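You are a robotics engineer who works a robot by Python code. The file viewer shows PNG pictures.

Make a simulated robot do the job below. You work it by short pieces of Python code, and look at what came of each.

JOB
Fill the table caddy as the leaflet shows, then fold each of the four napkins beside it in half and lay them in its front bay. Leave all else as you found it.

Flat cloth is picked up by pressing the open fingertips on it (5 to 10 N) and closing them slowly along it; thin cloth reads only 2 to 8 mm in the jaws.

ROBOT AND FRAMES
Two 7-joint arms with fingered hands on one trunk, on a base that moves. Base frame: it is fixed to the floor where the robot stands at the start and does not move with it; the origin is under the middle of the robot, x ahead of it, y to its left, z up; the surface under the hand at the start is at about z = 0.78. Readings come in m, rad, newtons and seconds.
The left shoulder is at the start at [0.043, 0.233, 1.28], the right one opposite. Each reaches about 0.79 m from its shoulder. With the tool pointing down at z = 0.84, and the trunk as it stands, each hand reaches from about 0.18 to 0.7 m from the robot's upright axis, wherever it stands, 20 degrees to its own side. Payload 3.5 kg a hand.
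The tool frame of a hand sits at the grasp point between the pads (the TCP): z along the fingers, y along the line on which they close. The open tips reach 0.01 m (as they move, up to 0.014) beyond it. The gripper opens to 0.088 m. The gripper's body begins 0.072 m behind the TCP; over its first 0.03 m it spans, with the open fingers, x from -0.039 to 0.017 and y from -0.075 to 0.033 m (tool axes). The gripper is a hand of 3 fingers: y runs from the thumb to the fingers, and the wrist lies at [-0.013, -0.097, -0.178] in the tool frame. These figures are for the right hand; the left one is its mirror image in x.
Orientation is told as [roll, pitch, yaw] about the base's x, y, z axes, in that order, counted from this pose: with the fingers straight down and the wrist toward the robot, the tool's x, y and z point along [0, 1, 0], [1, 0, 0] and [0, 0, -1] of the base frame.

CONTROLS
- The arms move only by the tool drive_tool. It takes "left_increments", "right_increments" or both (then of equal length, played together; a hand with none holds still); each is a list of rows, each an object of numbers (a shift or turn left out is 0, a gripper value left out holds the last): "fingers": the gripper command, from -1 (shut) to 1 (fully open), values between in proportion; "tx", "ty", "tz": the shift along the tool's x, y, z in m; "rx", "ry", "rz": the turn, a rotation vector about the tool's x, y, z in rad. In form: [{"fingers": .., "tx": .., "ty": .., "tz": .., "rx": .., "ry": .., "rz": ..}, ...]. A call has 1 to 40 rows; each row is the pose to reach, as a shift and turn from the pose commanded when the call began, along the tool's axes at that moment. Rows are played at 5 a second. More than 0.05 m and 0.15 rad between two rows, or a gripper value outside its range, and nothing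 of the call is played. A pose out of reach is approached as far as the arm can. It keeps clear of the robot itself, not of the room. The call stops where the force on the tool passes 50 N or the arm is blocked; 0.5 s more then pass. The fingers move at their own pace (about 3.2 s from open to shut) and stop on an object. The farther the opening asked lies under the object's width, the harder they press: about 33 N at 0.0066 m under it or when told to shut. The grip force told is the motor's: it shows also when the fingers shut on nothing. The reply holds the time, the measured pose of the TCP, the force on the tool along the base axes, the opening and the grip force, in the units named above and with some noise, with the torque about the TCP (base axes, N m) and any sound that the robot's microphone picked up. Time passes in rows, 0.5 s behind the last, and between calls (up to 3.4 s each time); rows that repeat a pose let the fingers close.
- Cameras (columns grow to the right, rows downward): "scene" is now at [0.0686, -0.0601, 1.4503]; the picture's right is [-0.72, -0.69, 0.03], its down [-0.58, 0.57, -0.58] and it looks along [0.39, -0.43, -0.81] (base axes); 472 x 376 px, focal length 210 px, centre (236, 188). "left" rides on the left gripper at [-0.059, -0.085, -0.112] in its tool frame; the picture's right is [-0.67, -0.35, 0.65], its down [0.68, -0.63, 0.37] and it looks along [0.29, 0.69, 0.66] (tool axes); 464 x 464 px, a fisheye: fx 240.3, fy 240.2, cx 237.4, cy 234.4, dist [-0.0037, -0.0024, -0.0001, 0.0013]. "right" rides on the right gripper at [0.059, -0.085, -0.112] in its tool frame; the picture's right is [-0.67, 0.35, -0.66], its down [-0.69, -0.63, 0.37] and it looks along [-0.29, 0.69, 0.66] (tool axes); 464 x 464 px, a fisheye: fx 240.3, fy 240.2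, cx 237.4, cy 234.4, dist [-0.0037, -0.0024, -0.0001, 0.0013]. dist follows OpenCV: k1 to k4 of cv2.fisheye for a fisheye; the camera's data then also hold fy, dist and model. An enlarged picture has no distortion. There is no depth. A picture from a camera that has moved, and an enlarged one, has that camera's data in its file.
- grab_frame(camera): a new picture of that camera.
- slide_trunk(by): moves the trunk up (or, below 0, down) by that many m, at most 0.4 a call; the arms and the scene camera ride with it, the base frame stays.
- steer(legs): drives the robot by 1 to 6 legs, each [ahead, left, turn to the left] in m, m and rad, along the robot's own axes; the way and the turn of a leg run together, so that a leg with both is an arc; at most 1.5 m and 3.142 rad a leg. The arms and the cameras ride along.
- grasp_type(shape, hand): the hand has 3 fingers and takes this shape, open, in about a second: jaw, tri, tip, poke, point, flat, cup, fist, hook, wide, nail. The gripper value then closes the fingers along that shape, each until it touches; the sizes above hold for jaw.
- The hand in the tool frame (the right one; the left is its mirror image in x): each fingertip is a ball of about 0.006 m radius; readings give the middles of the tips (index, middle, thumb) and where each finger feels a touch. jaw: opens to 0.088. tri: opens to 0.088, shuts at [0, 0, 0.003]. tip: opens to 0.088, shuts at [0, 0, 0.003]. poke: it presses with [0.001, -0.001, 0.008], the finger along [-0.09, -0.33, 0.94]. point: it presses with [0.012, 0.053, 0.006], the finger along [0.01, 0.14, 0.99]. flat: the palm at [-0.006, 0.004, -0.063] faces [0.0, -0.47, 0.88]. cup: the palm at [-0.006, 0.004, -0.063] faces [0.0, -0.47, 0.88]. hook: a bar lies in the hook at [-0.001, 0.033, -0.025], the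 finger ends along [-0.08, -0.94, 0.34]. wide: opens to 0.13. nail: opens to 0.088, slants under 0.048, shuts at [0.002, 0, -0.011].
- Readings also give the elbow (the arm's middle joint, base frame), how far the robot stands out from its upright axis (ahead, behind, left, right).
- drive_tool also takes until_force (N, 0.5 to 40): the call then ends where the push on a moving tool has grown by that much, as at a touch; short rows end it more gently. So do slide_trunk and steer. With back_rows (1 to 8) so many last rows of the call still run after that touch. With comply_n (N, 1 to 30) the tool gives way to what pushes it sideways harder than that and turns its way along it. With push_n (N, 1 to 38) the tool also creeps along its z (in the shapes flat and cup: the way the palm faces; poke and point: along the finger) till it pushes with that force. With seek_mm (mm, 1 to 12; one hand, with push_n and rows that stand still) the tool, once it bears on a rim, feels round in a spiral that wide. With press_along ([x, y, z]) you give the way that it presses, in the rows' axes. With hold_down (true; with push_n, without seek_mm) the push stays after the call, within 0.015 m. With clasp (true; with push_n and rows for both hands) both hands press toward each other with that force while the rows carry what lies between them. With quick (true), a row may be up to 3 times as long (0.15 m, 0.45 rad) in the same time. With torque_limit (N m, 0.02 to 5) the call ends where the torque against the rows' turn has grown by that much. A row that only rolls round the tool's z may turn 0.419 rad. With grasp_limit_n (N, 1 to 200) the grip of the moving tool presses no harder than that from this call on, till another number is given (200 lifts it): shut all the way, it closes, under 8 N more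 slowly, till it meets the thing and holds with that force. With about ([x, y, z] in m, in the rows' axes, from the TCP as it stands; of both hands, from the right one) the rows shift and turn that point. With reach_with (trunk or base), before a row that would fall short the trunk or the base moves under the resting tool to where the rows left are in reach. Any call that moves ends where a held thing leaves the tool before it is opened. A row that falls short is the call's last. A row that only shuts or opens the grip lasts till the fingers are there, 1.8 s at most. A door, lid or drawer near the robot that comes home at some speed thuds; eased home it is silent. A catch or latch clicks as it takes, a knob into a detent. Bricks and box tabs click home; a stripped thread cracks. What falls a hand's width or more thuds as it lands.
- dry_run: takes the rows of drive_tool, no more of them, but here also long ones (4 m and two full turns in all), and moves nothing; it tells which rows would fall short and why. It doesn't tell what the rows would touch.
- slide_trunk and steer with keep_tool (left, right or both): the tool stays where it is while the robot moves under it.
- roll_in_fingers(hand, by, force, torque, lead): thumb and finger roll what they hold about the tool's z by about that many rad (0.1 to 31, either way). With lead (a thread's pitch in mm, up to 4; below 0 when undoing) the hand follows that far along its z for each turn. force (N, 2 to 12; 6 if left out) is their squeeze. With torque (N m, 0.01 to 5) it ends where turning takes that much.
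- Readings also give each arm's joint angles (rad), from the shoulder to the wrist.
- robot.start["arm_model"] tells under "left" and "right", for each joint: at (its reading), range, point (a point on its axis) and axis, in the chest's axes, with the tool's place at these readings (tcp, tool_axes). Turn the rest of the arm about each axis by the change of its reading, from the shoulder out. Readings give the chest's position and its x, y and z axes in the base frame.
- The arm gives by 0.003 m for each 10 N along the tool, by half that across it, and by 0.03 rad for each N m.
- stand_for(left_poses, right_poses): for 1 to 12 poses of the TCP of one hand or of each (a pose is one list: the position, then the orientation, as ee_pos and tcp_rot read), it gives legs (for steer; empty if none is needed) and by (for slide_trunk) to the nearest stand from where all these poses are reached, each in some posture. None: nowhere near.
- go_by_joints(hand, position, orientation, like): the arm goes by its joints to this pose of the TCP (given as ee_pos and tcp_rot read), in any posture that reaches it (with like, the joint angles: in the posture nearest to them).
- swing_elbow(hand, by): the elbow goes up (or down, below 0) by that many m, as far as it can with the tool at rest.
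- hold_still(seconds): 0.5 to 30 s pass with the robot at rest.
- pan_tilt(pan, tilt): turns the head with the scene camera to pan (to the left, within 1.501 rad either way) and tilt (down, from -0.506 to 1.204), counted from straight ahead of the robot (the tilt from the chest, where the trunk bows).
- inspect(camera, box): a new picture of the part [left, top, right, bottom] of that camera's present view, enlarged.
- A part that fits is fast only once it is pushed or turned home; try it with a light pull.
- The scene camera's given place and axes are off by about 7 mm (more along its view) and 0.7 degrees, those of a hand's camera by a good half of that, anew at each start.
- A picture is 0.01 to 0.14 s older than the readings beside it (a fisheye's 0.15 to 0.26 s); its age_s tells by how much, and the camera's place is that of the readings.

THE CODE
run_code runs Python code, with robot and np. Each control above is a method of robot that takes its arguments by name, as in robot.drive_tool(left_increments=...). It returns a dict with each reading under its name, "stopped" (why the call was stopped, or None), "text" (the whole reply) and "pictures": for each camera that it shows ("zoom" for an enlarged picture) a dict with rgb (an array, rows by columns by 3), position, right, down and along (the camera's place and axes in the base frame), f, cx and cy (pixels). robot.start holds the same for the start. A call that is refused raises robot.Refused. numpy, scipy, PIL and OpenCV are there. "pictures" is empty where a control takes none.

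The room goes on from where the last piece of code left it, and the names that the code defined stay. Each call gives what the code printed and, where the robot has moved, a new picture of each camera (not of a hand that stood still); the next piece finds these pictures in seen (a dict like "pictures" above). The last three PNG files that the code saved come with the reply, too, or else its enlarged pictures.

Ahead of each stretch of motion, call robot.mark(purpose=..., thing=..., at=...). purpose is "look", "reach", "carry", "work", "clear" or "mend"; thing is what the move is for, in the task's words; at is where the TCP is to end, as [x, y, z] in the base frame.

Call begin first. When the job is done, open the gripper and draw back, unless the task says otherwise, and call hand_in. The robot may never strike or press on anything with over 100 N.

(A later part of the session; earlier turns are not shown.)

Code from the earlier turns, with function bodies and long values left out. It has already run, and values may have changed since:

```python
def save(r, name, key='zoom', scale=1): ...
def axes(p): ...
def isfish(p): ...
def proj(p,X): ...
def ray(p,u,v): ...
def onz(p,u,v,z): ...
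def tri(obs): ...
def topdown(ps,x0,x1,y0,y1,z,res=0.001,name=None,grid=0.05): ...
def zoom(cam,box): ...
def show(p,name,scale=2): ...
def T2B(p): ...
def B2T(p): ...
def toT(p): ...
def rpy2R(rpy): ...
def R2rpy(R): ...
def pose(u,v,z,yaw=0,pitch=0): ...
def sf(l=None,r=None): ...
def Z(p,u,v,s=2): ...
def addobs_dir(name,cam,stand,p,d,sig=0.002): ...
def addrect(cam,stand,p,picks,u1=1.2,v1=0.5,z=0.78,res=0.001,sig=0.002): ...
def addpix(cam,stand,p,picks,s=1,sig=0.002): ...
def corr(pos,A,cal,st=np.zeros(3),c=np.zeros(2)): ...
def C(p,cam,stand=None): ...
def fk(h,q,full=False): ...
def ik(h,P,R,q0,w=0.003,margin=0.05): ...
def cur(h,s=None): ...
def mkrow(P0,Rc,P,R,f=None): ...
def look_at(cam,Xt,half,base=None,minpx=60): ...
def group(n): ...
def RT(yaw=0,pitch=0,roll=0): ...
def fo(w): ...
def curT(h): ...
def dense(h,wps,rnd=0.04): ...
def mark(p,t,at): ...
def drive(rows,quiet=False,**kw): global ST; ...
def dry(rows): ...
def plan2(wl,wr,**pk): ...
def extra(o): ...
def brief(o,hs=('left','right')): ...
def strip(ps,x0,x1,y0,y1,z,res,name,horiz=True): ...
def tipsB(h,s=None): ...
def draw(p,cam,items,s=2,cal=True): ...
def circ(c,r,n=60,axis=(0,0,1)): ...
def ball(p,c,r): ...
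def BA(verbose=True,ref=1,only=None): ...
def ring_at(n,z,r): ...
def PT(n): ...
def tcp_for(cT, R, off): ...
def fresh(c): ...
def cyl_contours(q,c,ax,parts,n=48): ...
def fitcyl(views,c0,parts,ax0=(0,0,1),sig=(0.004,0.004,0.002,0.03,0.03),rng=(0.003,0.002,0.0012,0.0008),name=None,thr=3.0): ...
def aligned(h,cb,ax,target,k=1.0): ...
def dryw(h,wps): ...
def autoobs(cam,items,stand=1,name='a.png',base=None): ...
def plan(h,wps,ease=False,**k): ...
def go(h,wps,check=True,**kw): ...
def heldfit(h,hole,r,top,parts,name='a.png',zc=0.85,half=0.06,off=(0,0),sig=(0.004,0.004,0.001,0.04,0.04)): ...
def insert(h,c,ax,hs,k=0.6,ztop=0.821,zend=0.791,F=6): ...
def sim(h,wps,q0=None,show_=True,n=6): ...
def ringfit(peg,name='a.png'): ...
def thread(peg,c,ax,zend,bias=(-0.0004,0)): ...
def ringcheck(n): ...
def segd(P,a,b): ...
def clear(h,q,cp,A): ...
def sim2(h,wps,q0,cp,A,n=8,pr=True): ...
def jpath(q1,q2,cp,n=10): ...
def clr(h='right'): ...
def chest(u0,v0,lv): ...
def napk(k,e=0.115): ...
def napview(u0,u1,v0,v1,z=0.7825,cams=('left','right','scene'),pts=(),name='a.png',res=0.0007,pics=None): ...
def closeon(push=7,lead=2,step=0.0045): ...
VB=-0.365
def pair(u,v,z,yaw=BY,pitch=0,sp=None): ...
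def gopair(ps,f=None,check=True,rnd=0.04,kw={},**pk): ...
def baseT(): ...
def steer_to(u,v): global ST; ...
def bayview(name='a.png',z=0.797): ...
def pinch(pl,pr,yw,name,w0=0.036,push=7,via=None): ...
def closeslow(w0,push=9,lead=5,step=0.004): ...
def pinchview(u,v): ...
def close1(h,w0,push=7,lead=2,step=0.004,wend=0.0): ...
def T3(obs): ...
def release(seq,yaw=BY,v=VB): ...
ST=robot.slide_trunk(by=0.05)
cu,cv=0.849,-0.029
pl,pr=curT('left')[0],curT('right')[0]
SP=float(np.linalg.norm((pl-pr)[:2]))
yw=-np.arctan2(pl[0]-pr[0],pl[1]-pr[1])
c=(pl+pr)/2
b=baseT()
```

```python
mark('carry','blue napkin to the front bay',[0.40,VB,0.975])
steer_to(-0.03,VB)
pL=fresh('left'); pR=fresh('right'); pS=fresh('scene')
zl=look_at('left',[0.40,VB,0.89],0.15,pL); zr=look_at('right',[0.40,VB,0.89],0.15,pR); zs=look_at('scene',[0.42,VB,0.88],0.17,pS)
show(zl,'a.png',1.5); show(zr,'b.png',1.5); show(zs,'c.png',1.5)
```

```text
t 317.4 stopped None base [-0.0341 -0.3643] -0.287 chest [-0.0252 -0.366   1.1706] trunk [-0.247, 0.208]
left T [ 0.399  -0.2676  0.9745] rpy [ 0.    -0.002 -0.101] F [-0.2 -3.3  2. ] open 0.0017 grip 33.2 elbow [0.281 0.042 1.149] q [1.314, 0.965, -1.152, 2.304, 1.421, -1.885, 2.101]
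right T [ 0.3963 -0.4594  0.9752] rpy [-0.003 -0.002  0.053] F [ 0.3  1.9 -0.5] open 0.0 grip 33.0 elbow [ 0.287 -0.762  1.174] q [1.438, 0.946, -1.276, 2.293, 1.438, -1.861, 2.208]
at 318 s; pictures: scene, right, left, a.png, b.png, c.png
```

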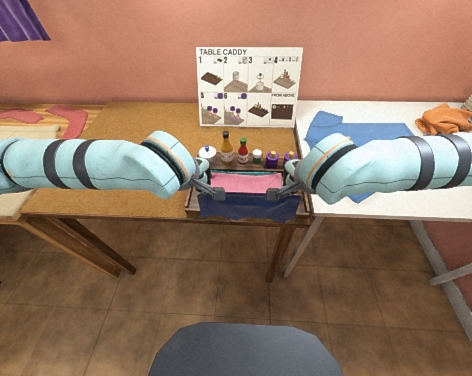

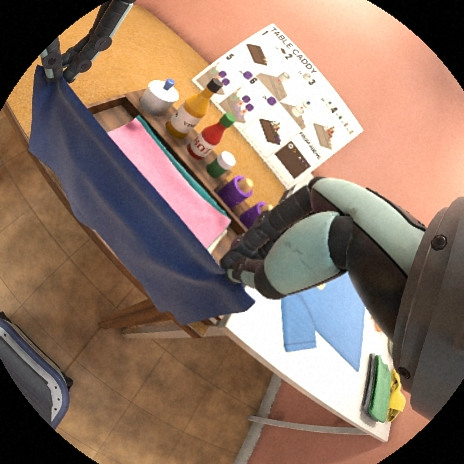

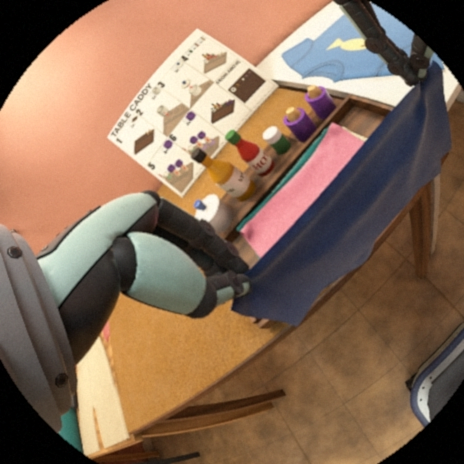

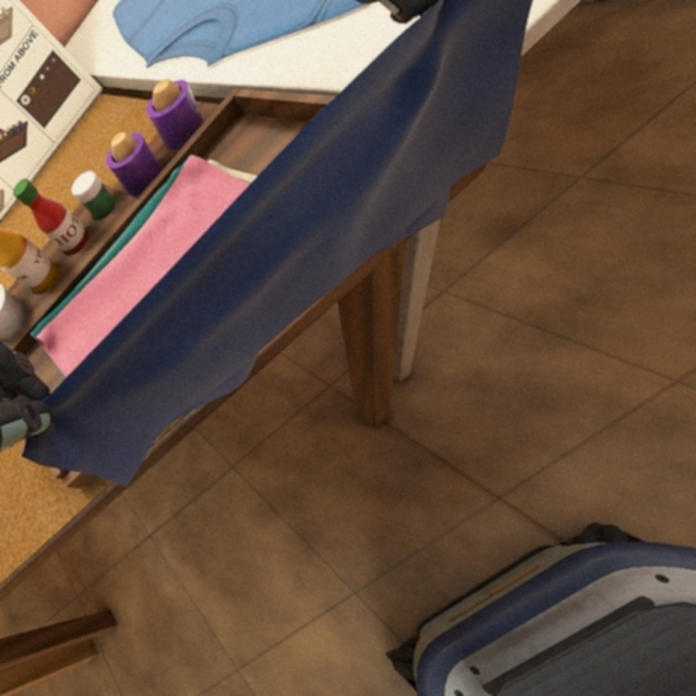

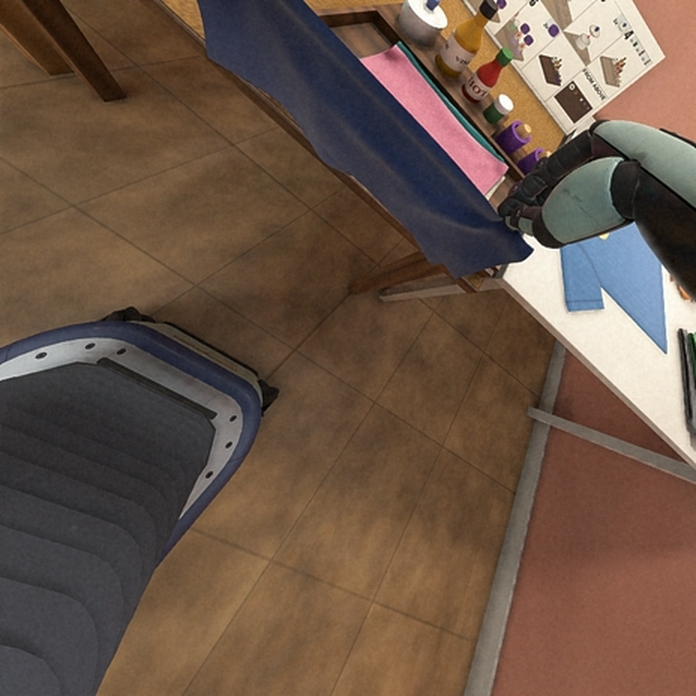

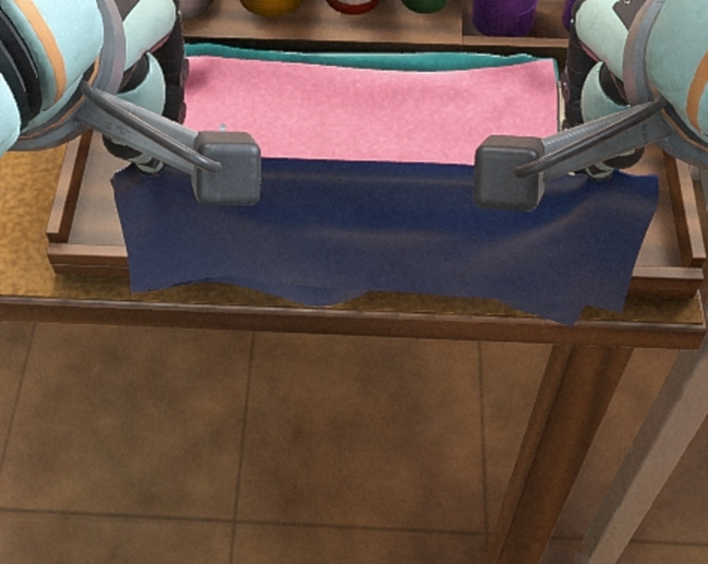

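```python
mark('carry','blue napkin into the front bay',[0.573,VB,0.84])
gopair([pair(0.402,VB,0.908),pair(0.475,VB,0.892),pair(0.548,VB,0.863)],v=0.028,rnd=0.04,ease=True)
zs=bayview(z=0.808); show(zs,'b.png',1.6)
```

```text
DRY {'left': 10, 'right': 10} every row is in reach
t 320.8 stopped None base [-0.0341 -0.3643] -0.287 chest [-0.0238 -0.3652  1.1706] trunk [-0.247, 0.208]
left T [ 0.5503 -0.2685  0.8625] rpy [ 0.     0.    -0.101] F [-0.6 -3.   0.8] open 0.0017 grip 32.9 elbow [ 0.293 -0.009  1.081] q [1.182, 0.714, -1.178, 1.578, 1.051, -1.349, 1.518]
right T [ 0.5467 -0.4599  0.8628] rpy [-0.005  0.002  0.063] F [ 0.4 -0.1 -0.3] open 0.0 grip 32.2 elbow [ 0.298 -0.717  1.099] q [1.262, 0.71, -1.288, 1.576, 1.072, -1.337, 1.62]
  ! left joints allow a turn about the tool's z of: [1.92, -1.396]
  ! right joints allow a turn about the tool's z of: [1.222, -1.92]
at 321 s; pictures: scene, right, left, a.png, b.png
```

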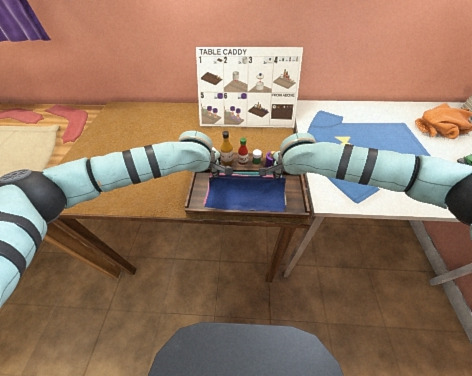

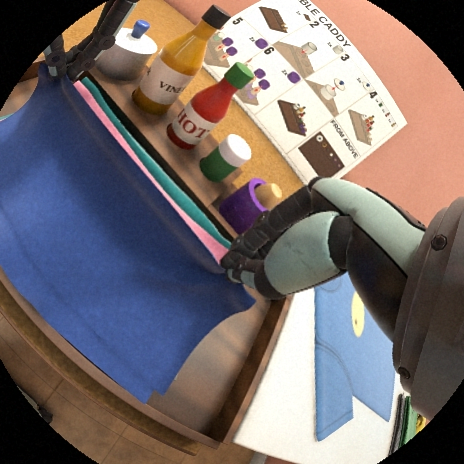

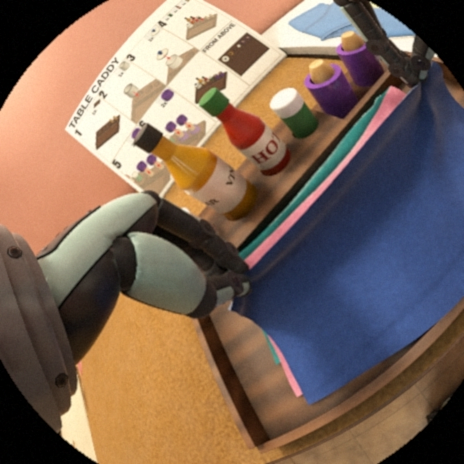

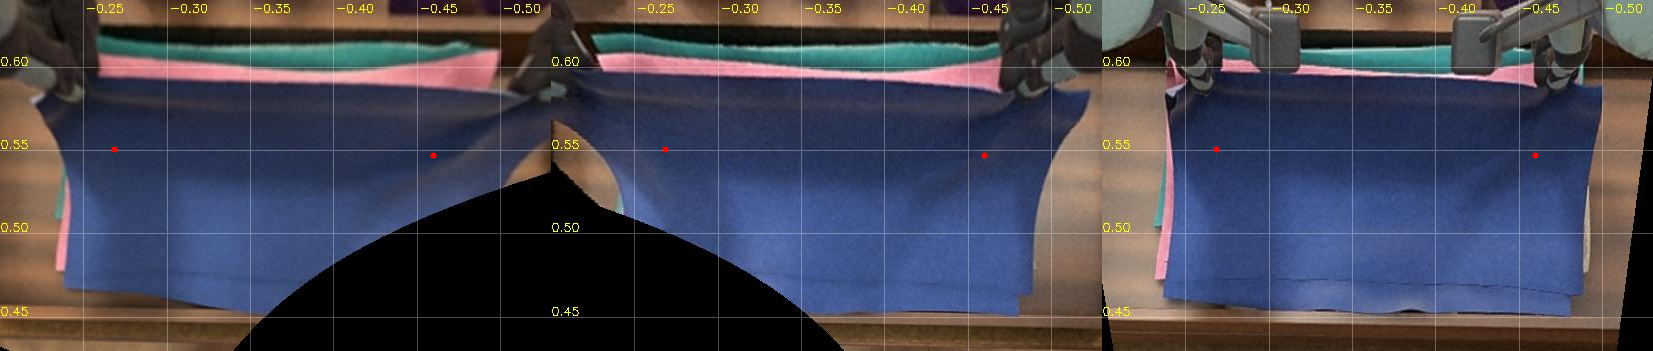

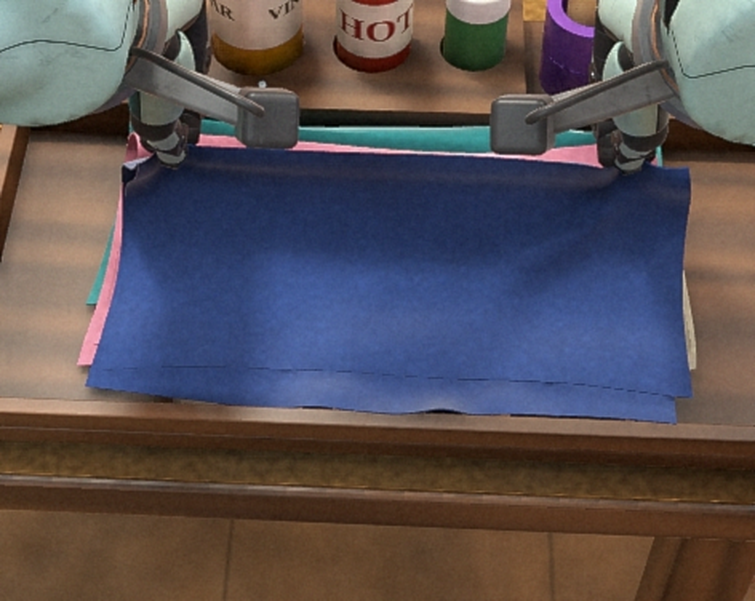

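```python
gopair([pair(0.559,VB,0.859),pair(0.572,VB,0.839)],v=0.015,rnd=0.012,ease=True)
zs=bayview(z=0.808); show(zs,'b.png',1.6)
```

```text
DRY {'left': 4, 'right': 4} every row is in reach
t 321.8 stopped None base [-0.0341 -0.3643] -0.287 chest [-0.0233 -0.3652  1.1706] trunk [-0.247, 0.208]
left T [ 0.5742 -0.2695  0.839 ] rpy [ 0.     0.    -0.101] F [-0.1 -1.6  1.7] open 0.0017 grip 33.7 elbow [ 0.297 -0.027  1.071] q [1.176, 0.644, -1.187, 1.414, 1.011, -1.241, 1.422]
right T [ 0.5705 -0.461   0.8387] rpy [0.004 0.003 0.063] F [ 0.6 -0.  -1.1] open 0.0 grip 32.9 elbow [ 0.302 -0.702  1.089] q [1.257, 0.651, -1.311, 1.415, 1.038, -1.211, 1.527]
  ! left joints allow a turn about the tool's z of: [1.571, -1.571]
  ! right joints allow a turn about the tool's z of: [1.396, -1.571]
at 322 s; pictures: scene, right, left, a.png, b.png
```

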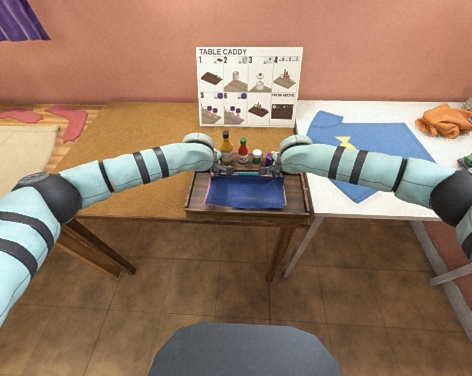

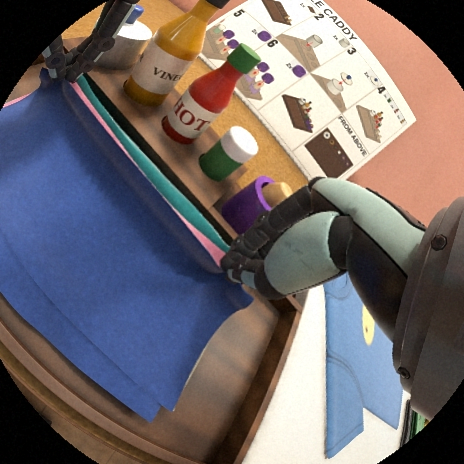

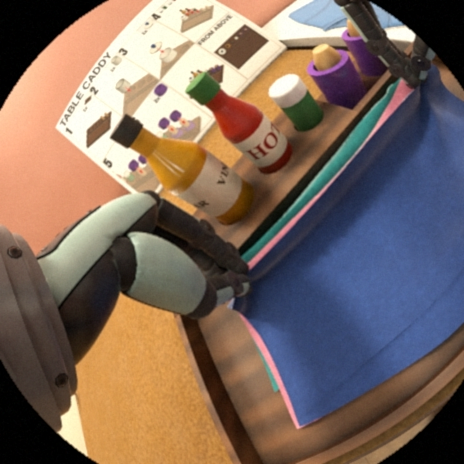

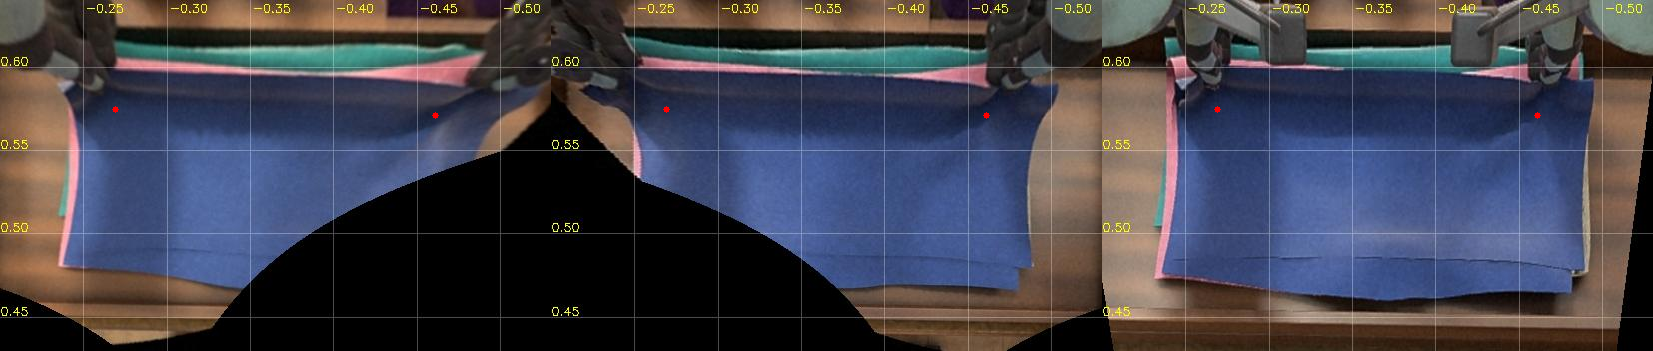

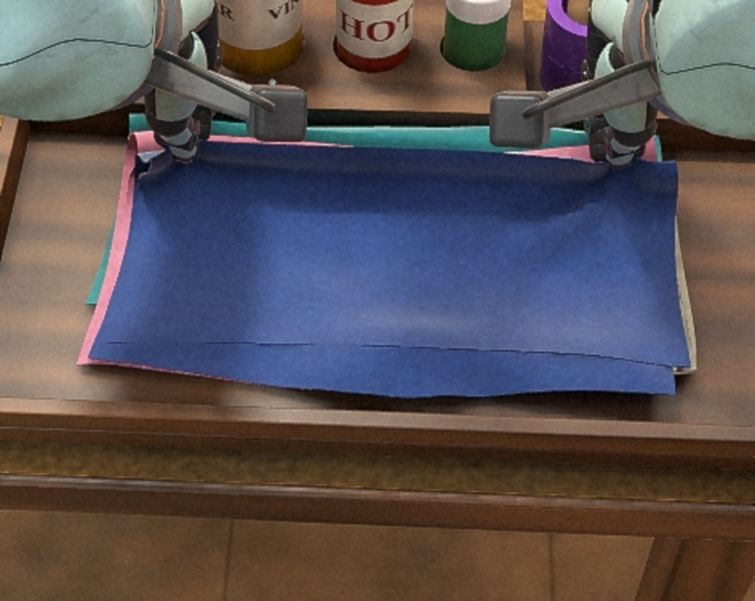

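```python
mark('clear','blue napkin',[0.586,VB,0.842])
release([(0.575,0.839,-0.05,fo(0.012)),(0.580,0.838,-0.12,fo(0.024)),(0.586,0.841,-0.2,fo(0.026))])
zs=bayview(z=0.808); show(zs,'b.png',1.6)
```

```text
DRY {'left': 6, 'right': 6} every row is in reach
t 323.6 stopped None base [-0.0341 -0.3643] -0.287 chest [-0.0235 -0.3653  1.1704] trunk [-0.247, 0.208]
left T [ 0.5874 -0.2686  0.8412] rpy [ 0.002 -0.199 -0.092] F [ 1.2 -0.8  1.1] open 0.0235 grip 0.0 elbow [ 0.288 -0.018  1.057] q [1.121, 0.66, -1.197, 1.48, 0.7, -1.164, 1.569]
right T [ 0.5838 -0.461   0.8416] rpy [ 0.    -0.206  0.054] F [ 0.6 -1.1  0.1] open 0.0275 grip 0.0 elbow [ 0.293 -0.709  1.072] q [1.187, 0.658, -1.299, 1.484, 0.707, -1.18, 1.693]
  ! left joints allow a turn about the tool's z of: [0.698, -1.745]
  ! right joints allow a turn about the tool's z of: [1.745, -0.698]
at 324 s; pictures: scene, right, left, a.png, b.png
```

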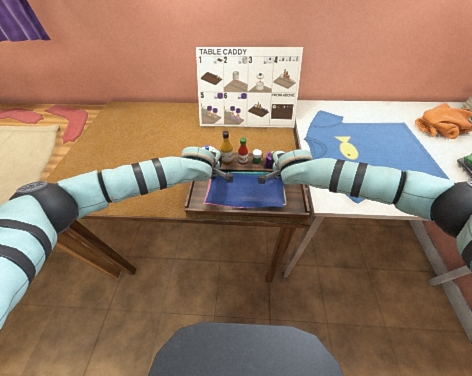

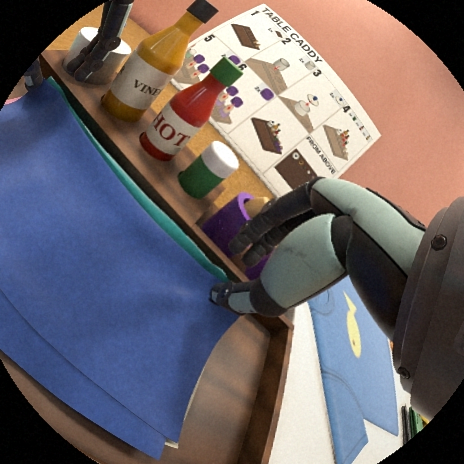

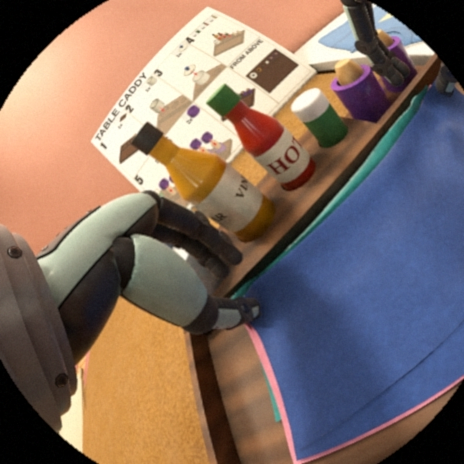

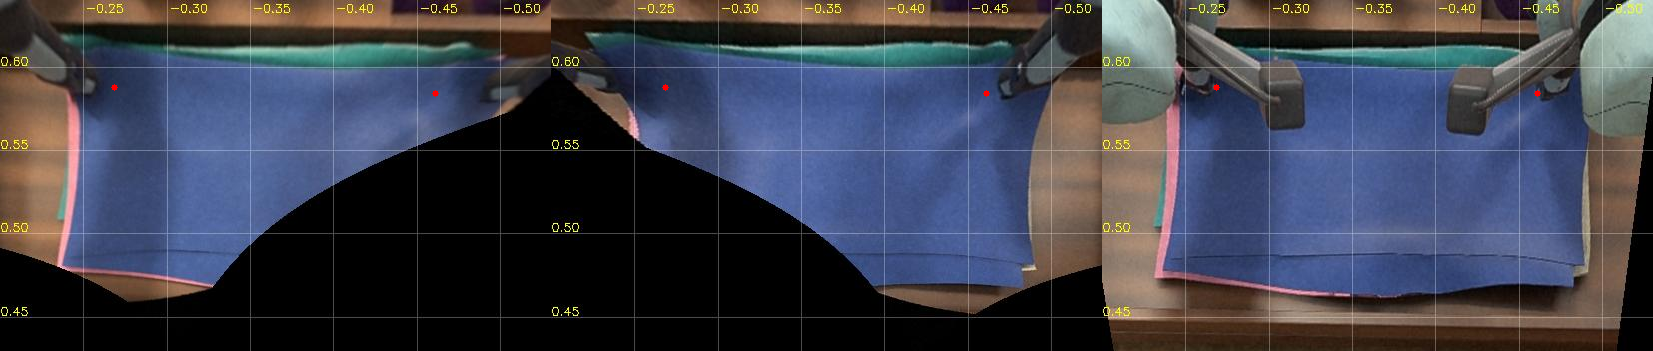

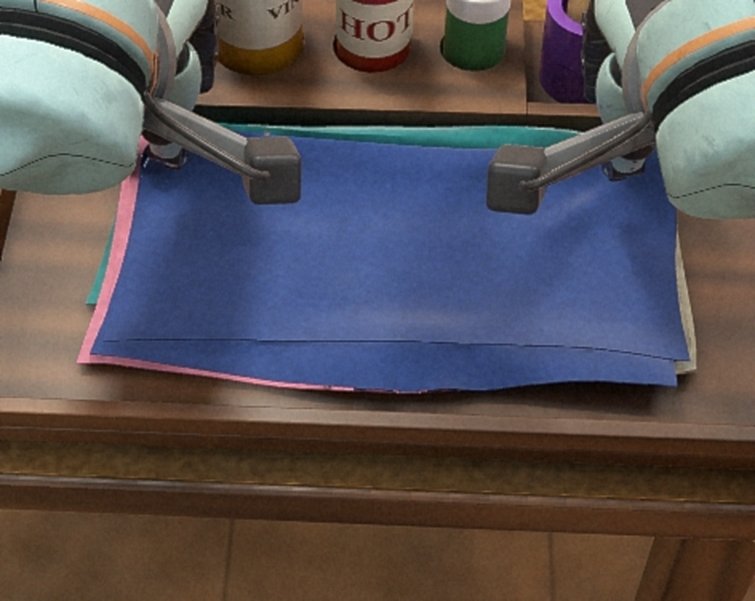

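```python
mark('clear','blue napkin',[0.44,VB,0.98])
wl=[];wr=[]
for (u,z,p,f,sp) in [(0.574,0.878,-0.18,fo(0.028),SP),(0.51,0.95,-0.08,fo(0.06),0.24),(0.44,0.98,0.0,1.0,0.32)]:
    a,b=pair(u,VB,z,pitch=p,sp=sp); wl.append((a[0],a[1],f,0.03)); wr.append((b[0],b[1],f,0.03))
rows=plan2(wl,wr,v=0.03,ease=True)
if dry(rows): drive(rows)
pS=fresh('scene')
show(look_at('scene',[0.56,VB,0.83],0.2,pS),'a.png',2)
show(look_at('right',[0.57,VB,0.83],0.17,fresh('right')),'b.png',1.8)
show(look_at('left',[0.57,VB,0.83],0.17,fresh('left')),'c.png',1.8)
```

```text
DRY {'left': 14, 'right': 14} every row is in reach
t 326.8 stopped None base [-0.0341 -0.3643] -0.287 chest [-0.0243 -0.3652  1.1707] trunk [-0.247, 0.208]
left T [ 0.4437 -0.2042  0.9792] rpy [-0.002  0.002 -0.103] F [-0.2  0.1  2. ] open 0.0826 grip 0.1 elbow [0.243 0.087 1.158] q [1.225, 1.148, -1.058, 2.204, 1.377, -1.628, 1.756]
right T [ 0.4374 -0.5254  0.9801] rpy [ 0.003 -0.002  0.065] F [-0.6 -2.2  0.5] open 0.0876 grip 0.1 elbow [ 0.245 -0.816  1.178] q [1.33, 1.159, -1.178, 2.224, 1.372, -1.606, 1.848]
  ! left joints allow a turn about the tool's z of: [2.443, -0.873]
  ! right joints allow a turn about the tool's z of: [0.873, -2.443]
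at 327 s; pictures: scene, right, left, a.png, b.png, c.png
```

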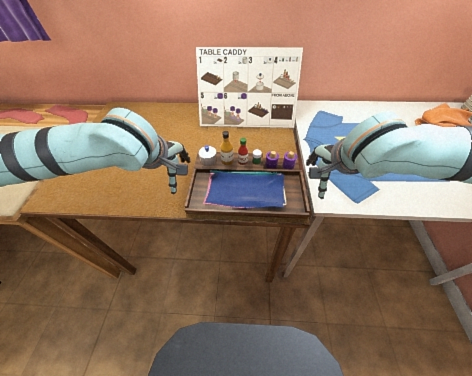

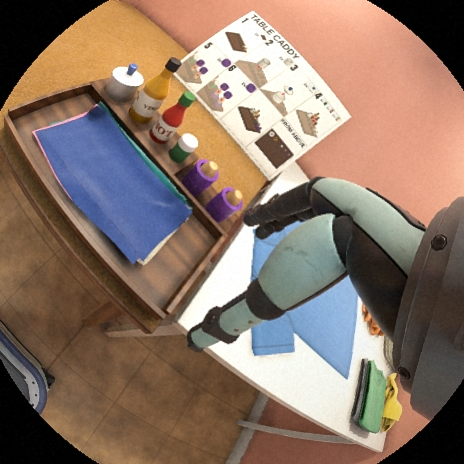

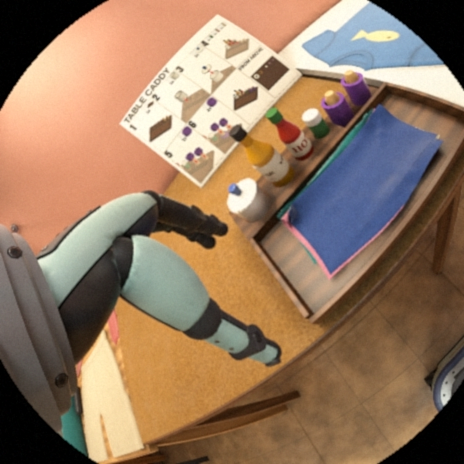

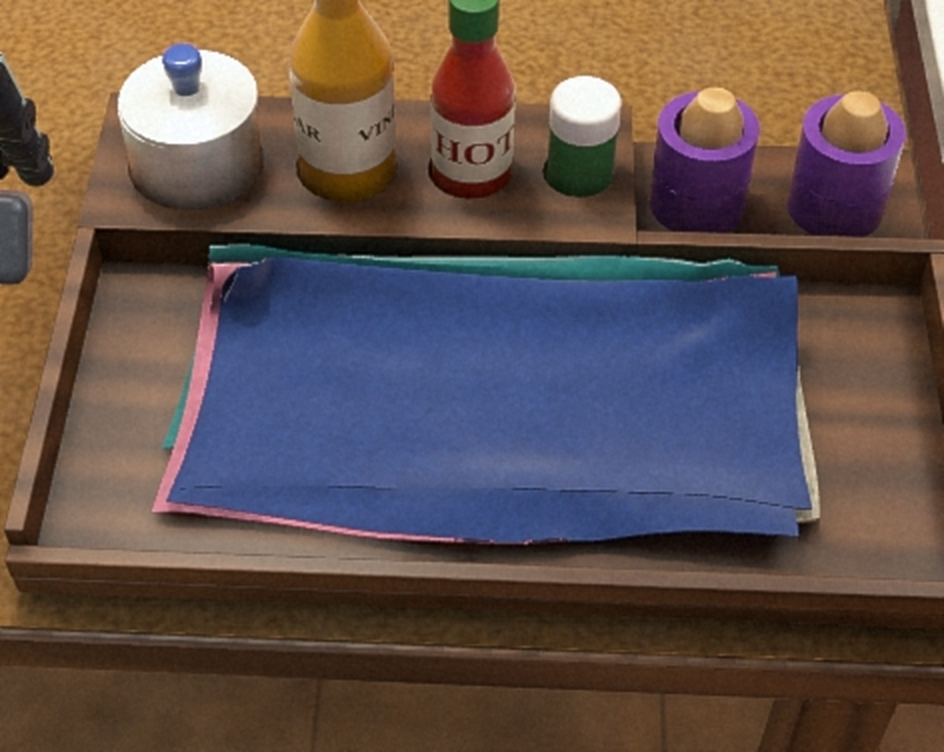

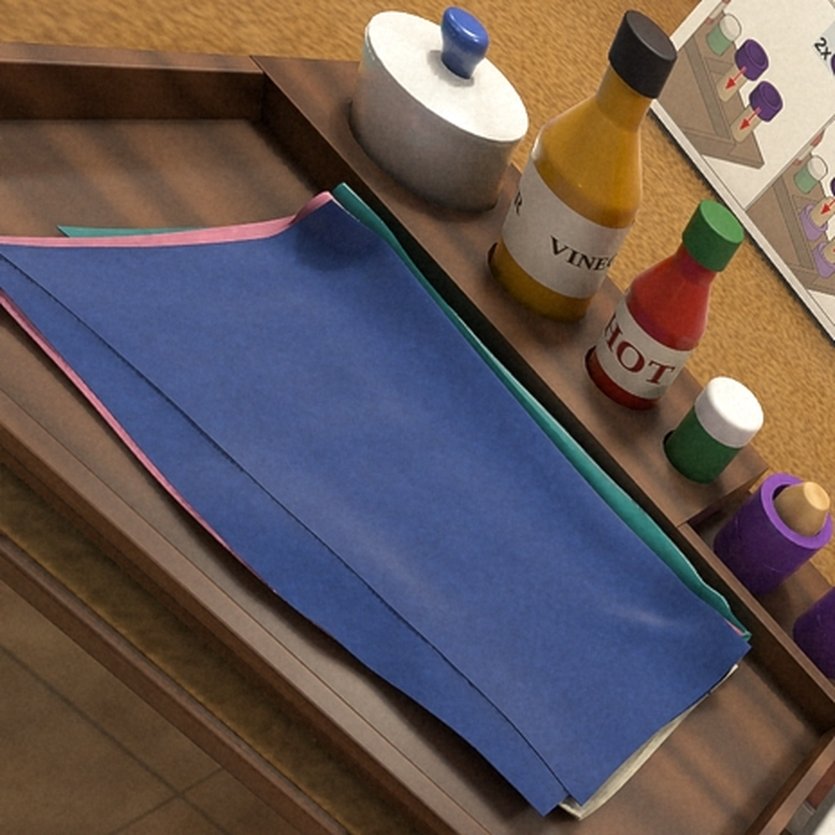

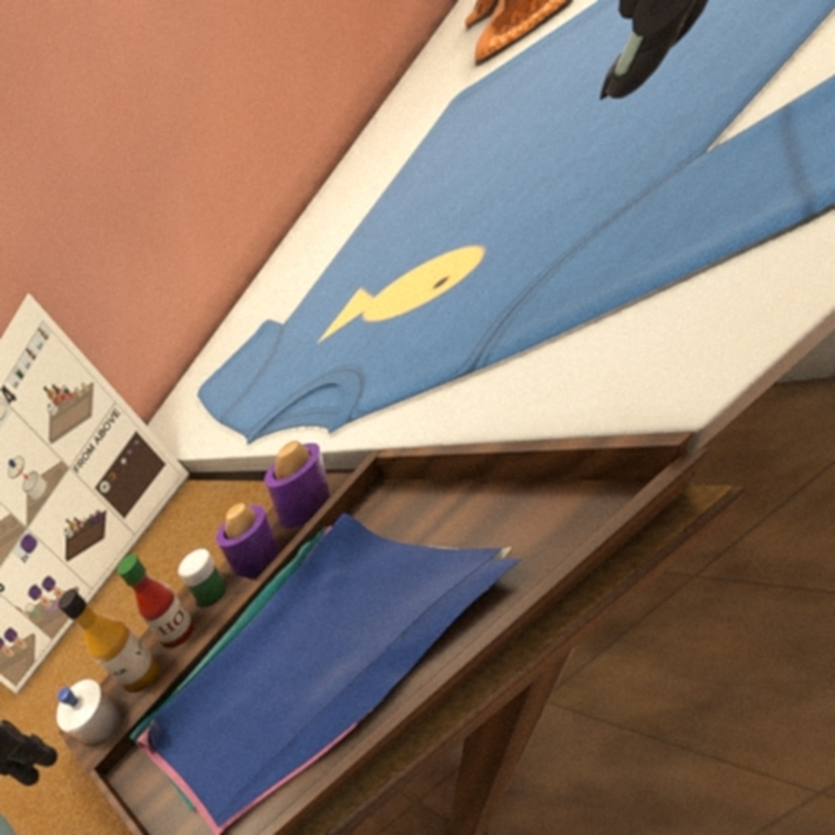

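```python
pS=fresh('scene')
show(zoom('scene',[192,42,308,132]),'a.png',2.4)
show(look_at('left',[0.59,-0.245,0.815],0.04,fresh('left'),minpx=60),'b.png',1.5)
pR=look_at('right',[0.53,VB,0.81],0.17,fresh('right'))
napview(0.42,0.72,-0.57,-0.16,z=0.81,cams=('right','scene'),pics={'scene':look_at('scene',[0.56,VB,0.81],0.21,pS)},name='c.png',res=0.0006)
```

```text
at 327 s; pictures: a.png, b.png, c.png
```

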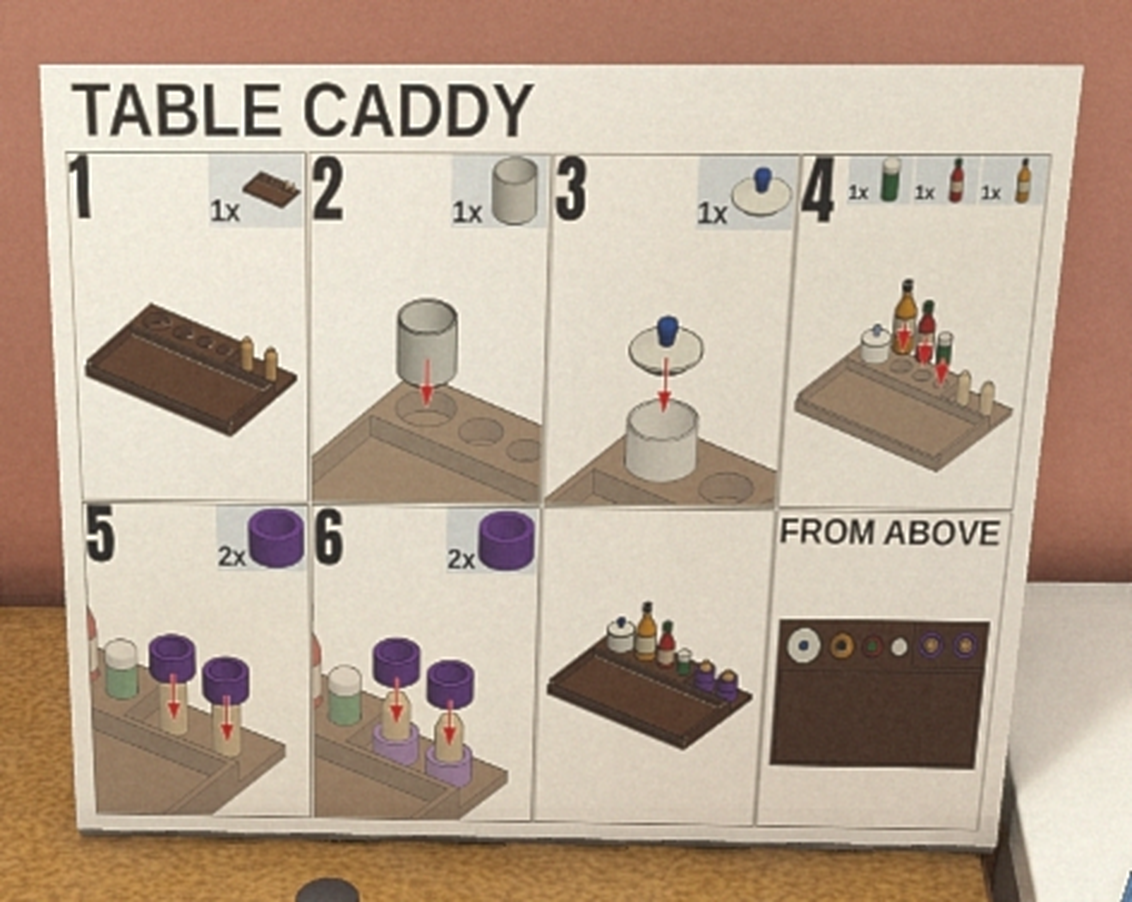

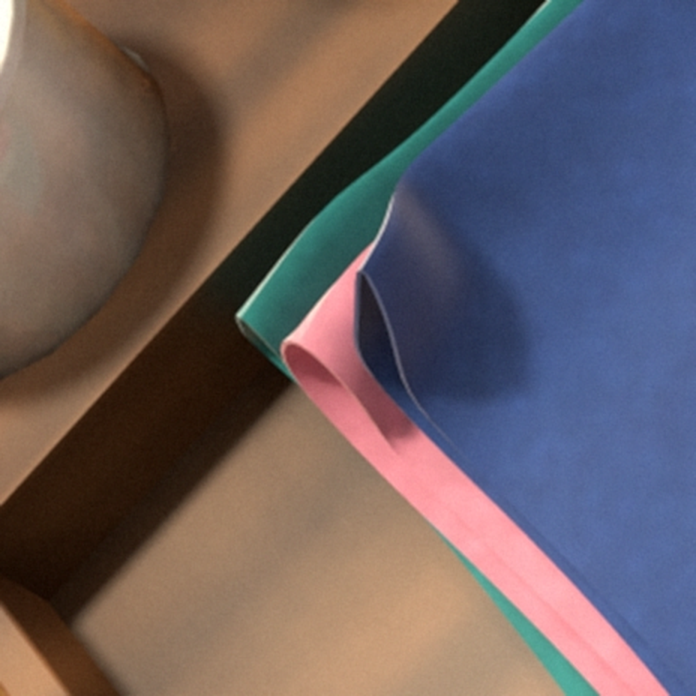

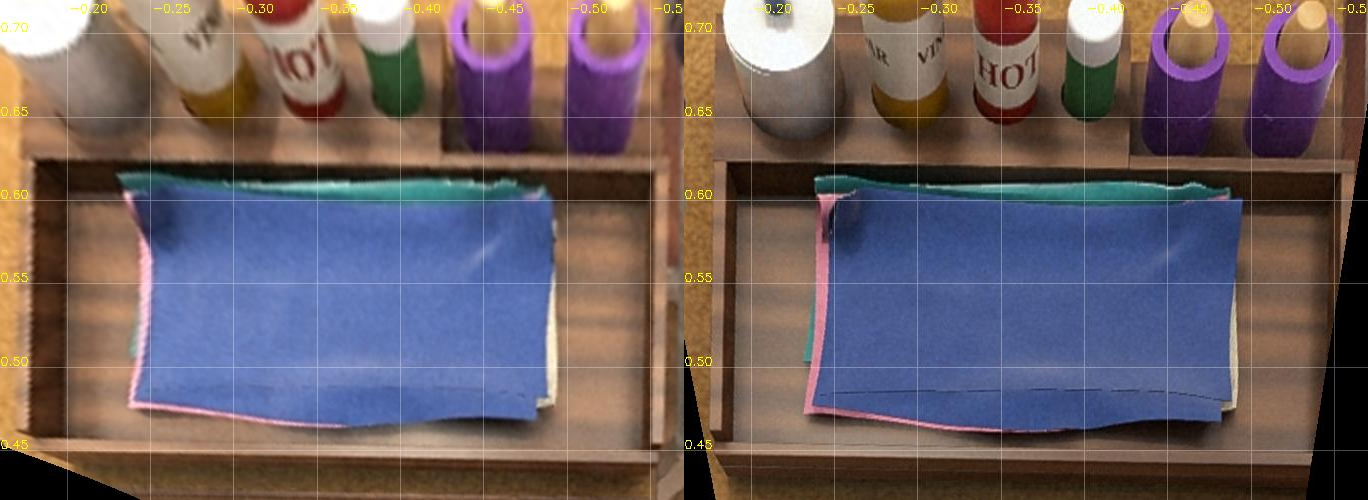

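```python
za=look_at('left',[0.59,-0.245,0.82],0.04,fresh('left'),minpx=60)
zb=look_at('right',[0.59,-0.245,0.82],0.04,fresh('right'),minpx=60)
zc=look_at('scene',[0.59,-0.245,0.82],0.04,fresh('scene'),minpx=60)
show(za,'a.png',1.5); show(zb,'b.png',1.5); show(zc,'c.png',1.5)
```

```text
at 327 s; pictures: a.png, b.png, c.png
```

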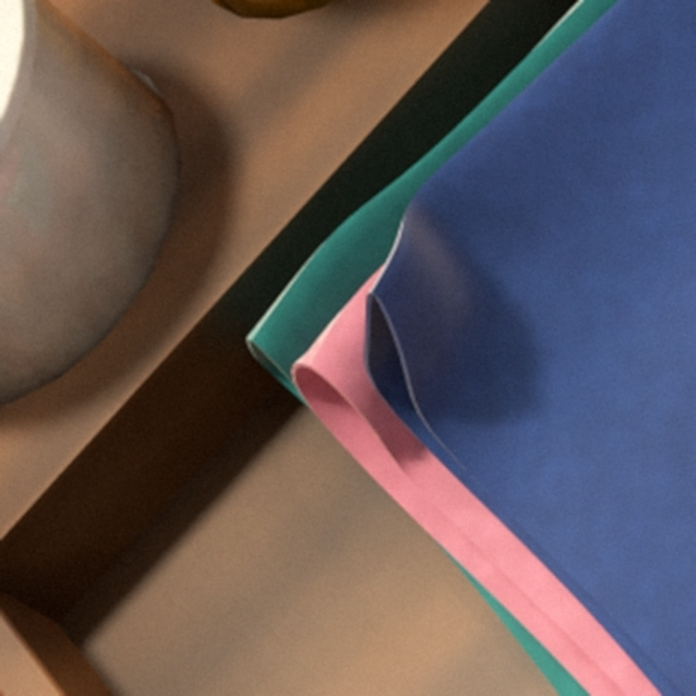

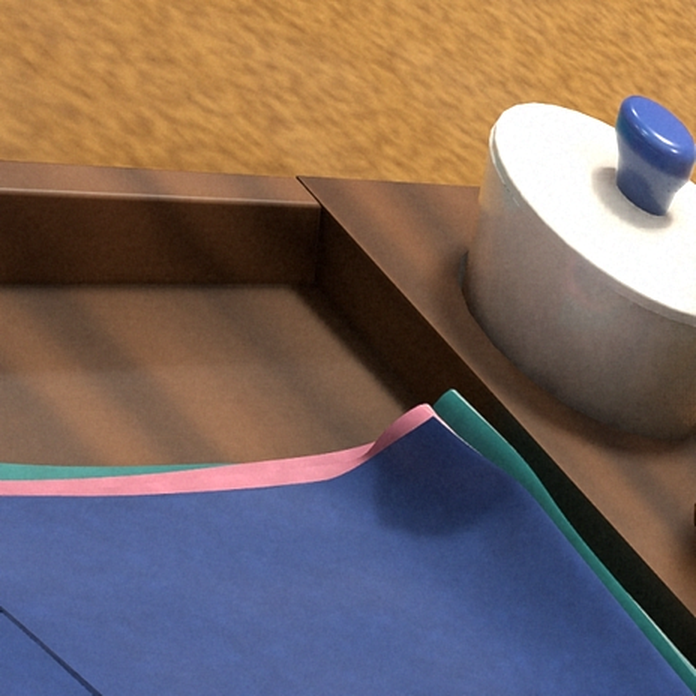

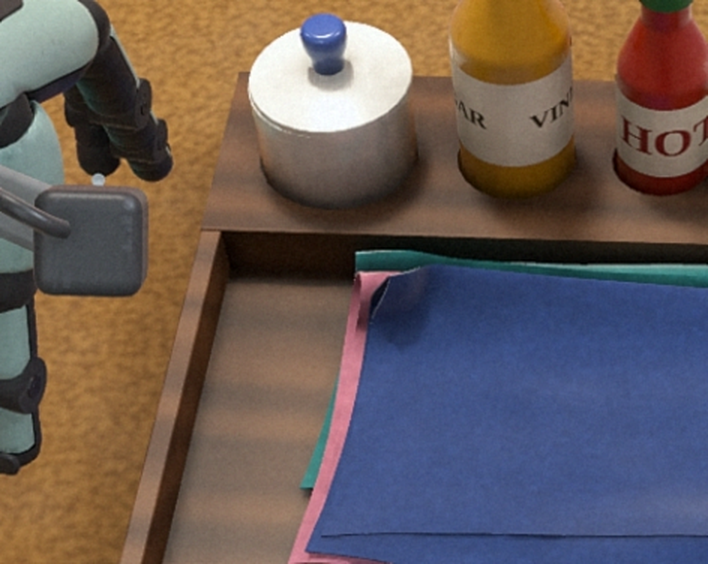

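```python
print('blue tip',T3([(za,'left',371,293,1.5),(zb,'right',435,416,1.5),(zc,'scene',388,278,1.5)]))
print('teal tip',T3([(za,'left',248,342,1.5),(zb,'right',452,390,1.5),(zc,'scene',356,252,1.5)]))
print('pink tip',T3([(za,'left',294,366,1.5),(zb,'right',427,404,1.5),(zc,'scene',358,273,1.5)]))
```

```text
blue tip (array([ 0.584, -0.256,  0.829]), [0.0006, 0.0015, 0.001])
teal tip (array([ 0.605, -0.24 ,  0.818]), [0.0011, 0.001, 0.0004])
pink tip (array([ 0.597, -0.242,  0.817]), [0.0008, 0.0012, 0.0005])
at 327 s; pictures: none, as the robot has not moved
```

```python
ft=np.array(ST['left_fingertips']); print(ft); oy=ft[:2,1].mean(); oz=ft[:2,2].mean()
R=RT(0,0); vv=-0.260
def tp(u,z): return np.array([u-oy,vv,z+oz])
mark('work','smooth the blue napkin fold',tp(0.598,0.8235))
go('left',[(tp(0.555,0.86),R,None,0.03),(tp(0.566,0.826),R,None,0.008),(tp(0.590,0.8255),R,None,0.004),(tp(0.598,0.8235),R,None,0.004)],v=0.025,vend=0.005,ease=True)
za=look_at('right',[0.59,-0.25,0.82],0.04,fresh('right'),minpx=60); show(za,'a.png',1.4)
zb=look_at('left',[0.59,-0.25,0.82],0.04,fresh('left'),minpx=60); show(zb,'b.png',1.4)
```

```text
[[-0.0057  0.0487  0.0028]
 [ 0.01    0.0503  0.0033]
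 [-0.0011 -0.0499  0.0004]]
DRY {'left': 11} every row is in reach
t 329.5 stopped None base [-0.0341 -0.3643] -0.287 chest [-0.0241 -0.3657  1.1704] trunk [-0.247, 0.208]
left T [ 0.5487 -0.2603  0.8274] rpy [ 0.004 -0.005 -0.005] F [-0.4 -0.2  0.7] open 0.0826 grip 0.1 elbow [ 0.289 -0.015  1.063] q [1.136, 0.679, -1.211, 1.531, 0.958, -1.347, 1.632]
  ! left joints allow a turn about the tool's z of: [1.92, -1.571]
at 329 s; pictures: scene, left, a.png, b.png
```

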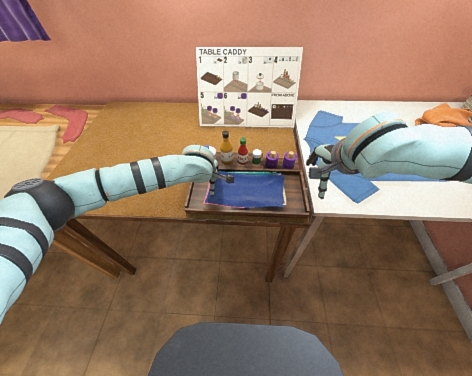

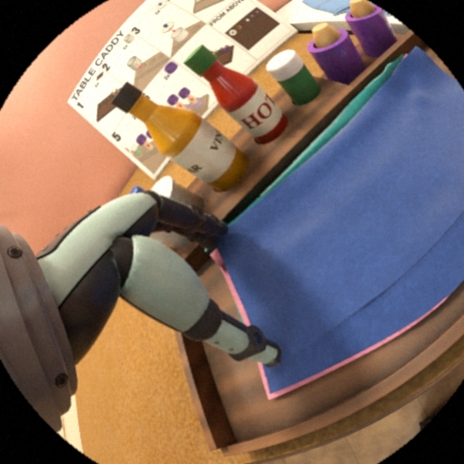

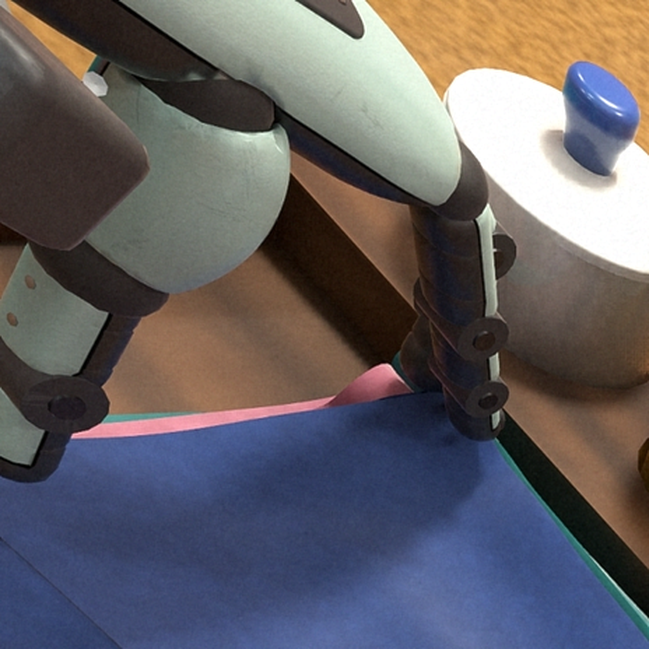

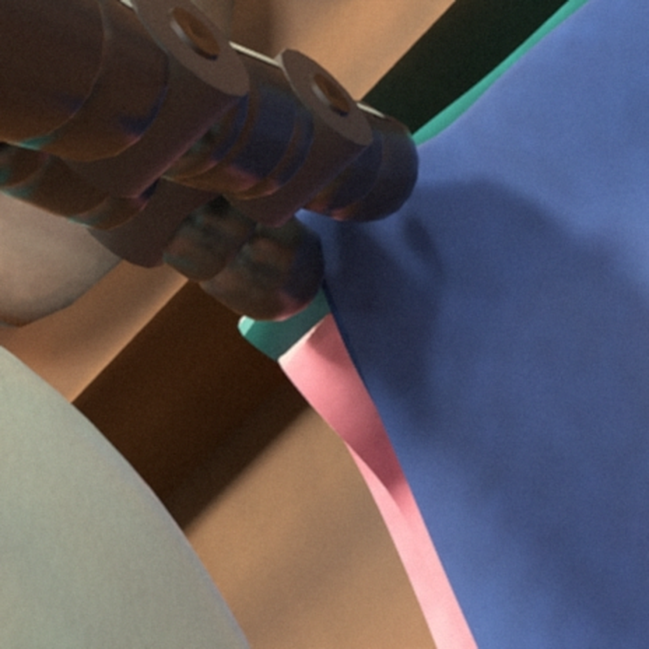

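```python
mark('clear','blue napkin',[0.443,-0.205,0.98])
p=curT('left')[0]
go('left',[(p+[-0.003,0,0.05],R,None,0.03),(np.array([0.443,-0.205,0.98]),RT(-0.1,0),None,0.03)],v=0.035,ease=True)
pS=fresh('scene')
show(look_at('scene',[0.56,VB,0.83],0.21,pS),'a.png',2)
za=look_at('left',[0.59,-0.245,0.82],0.04,fresh('left'),minpx=60); show(za,'b.png',1.5)
zc=look_at('right',[0.59,-0.245,0.82],0.04,fresh('right'),minpx=60); show(zc,'c.png',1.5)
```

```text
DRY {'left': 9} every row is in reach
t 331.5 stopped None base [-0.0341 -0.3643] -0.287 chest [-0.0245 -0.3653  1.1702] trunk [-0.247, 0.208]
left T [ 0.4425 -0.2049  0.9801] rpy [-0.004  0.    -0.091] F [-0.4 -1.4  0.7] open 0.0826 grip 0.0 elbow [0.245 0.087 1.16 ] q [1.241, 1.15, -1.072, 2.21, 1.381, -1.639, 1.784]
  ! left joints allow a turn about the tool's z of: [2.443, -0.873]
at 331 s; pictures: scene, left, a.png, b.png, c.png
```

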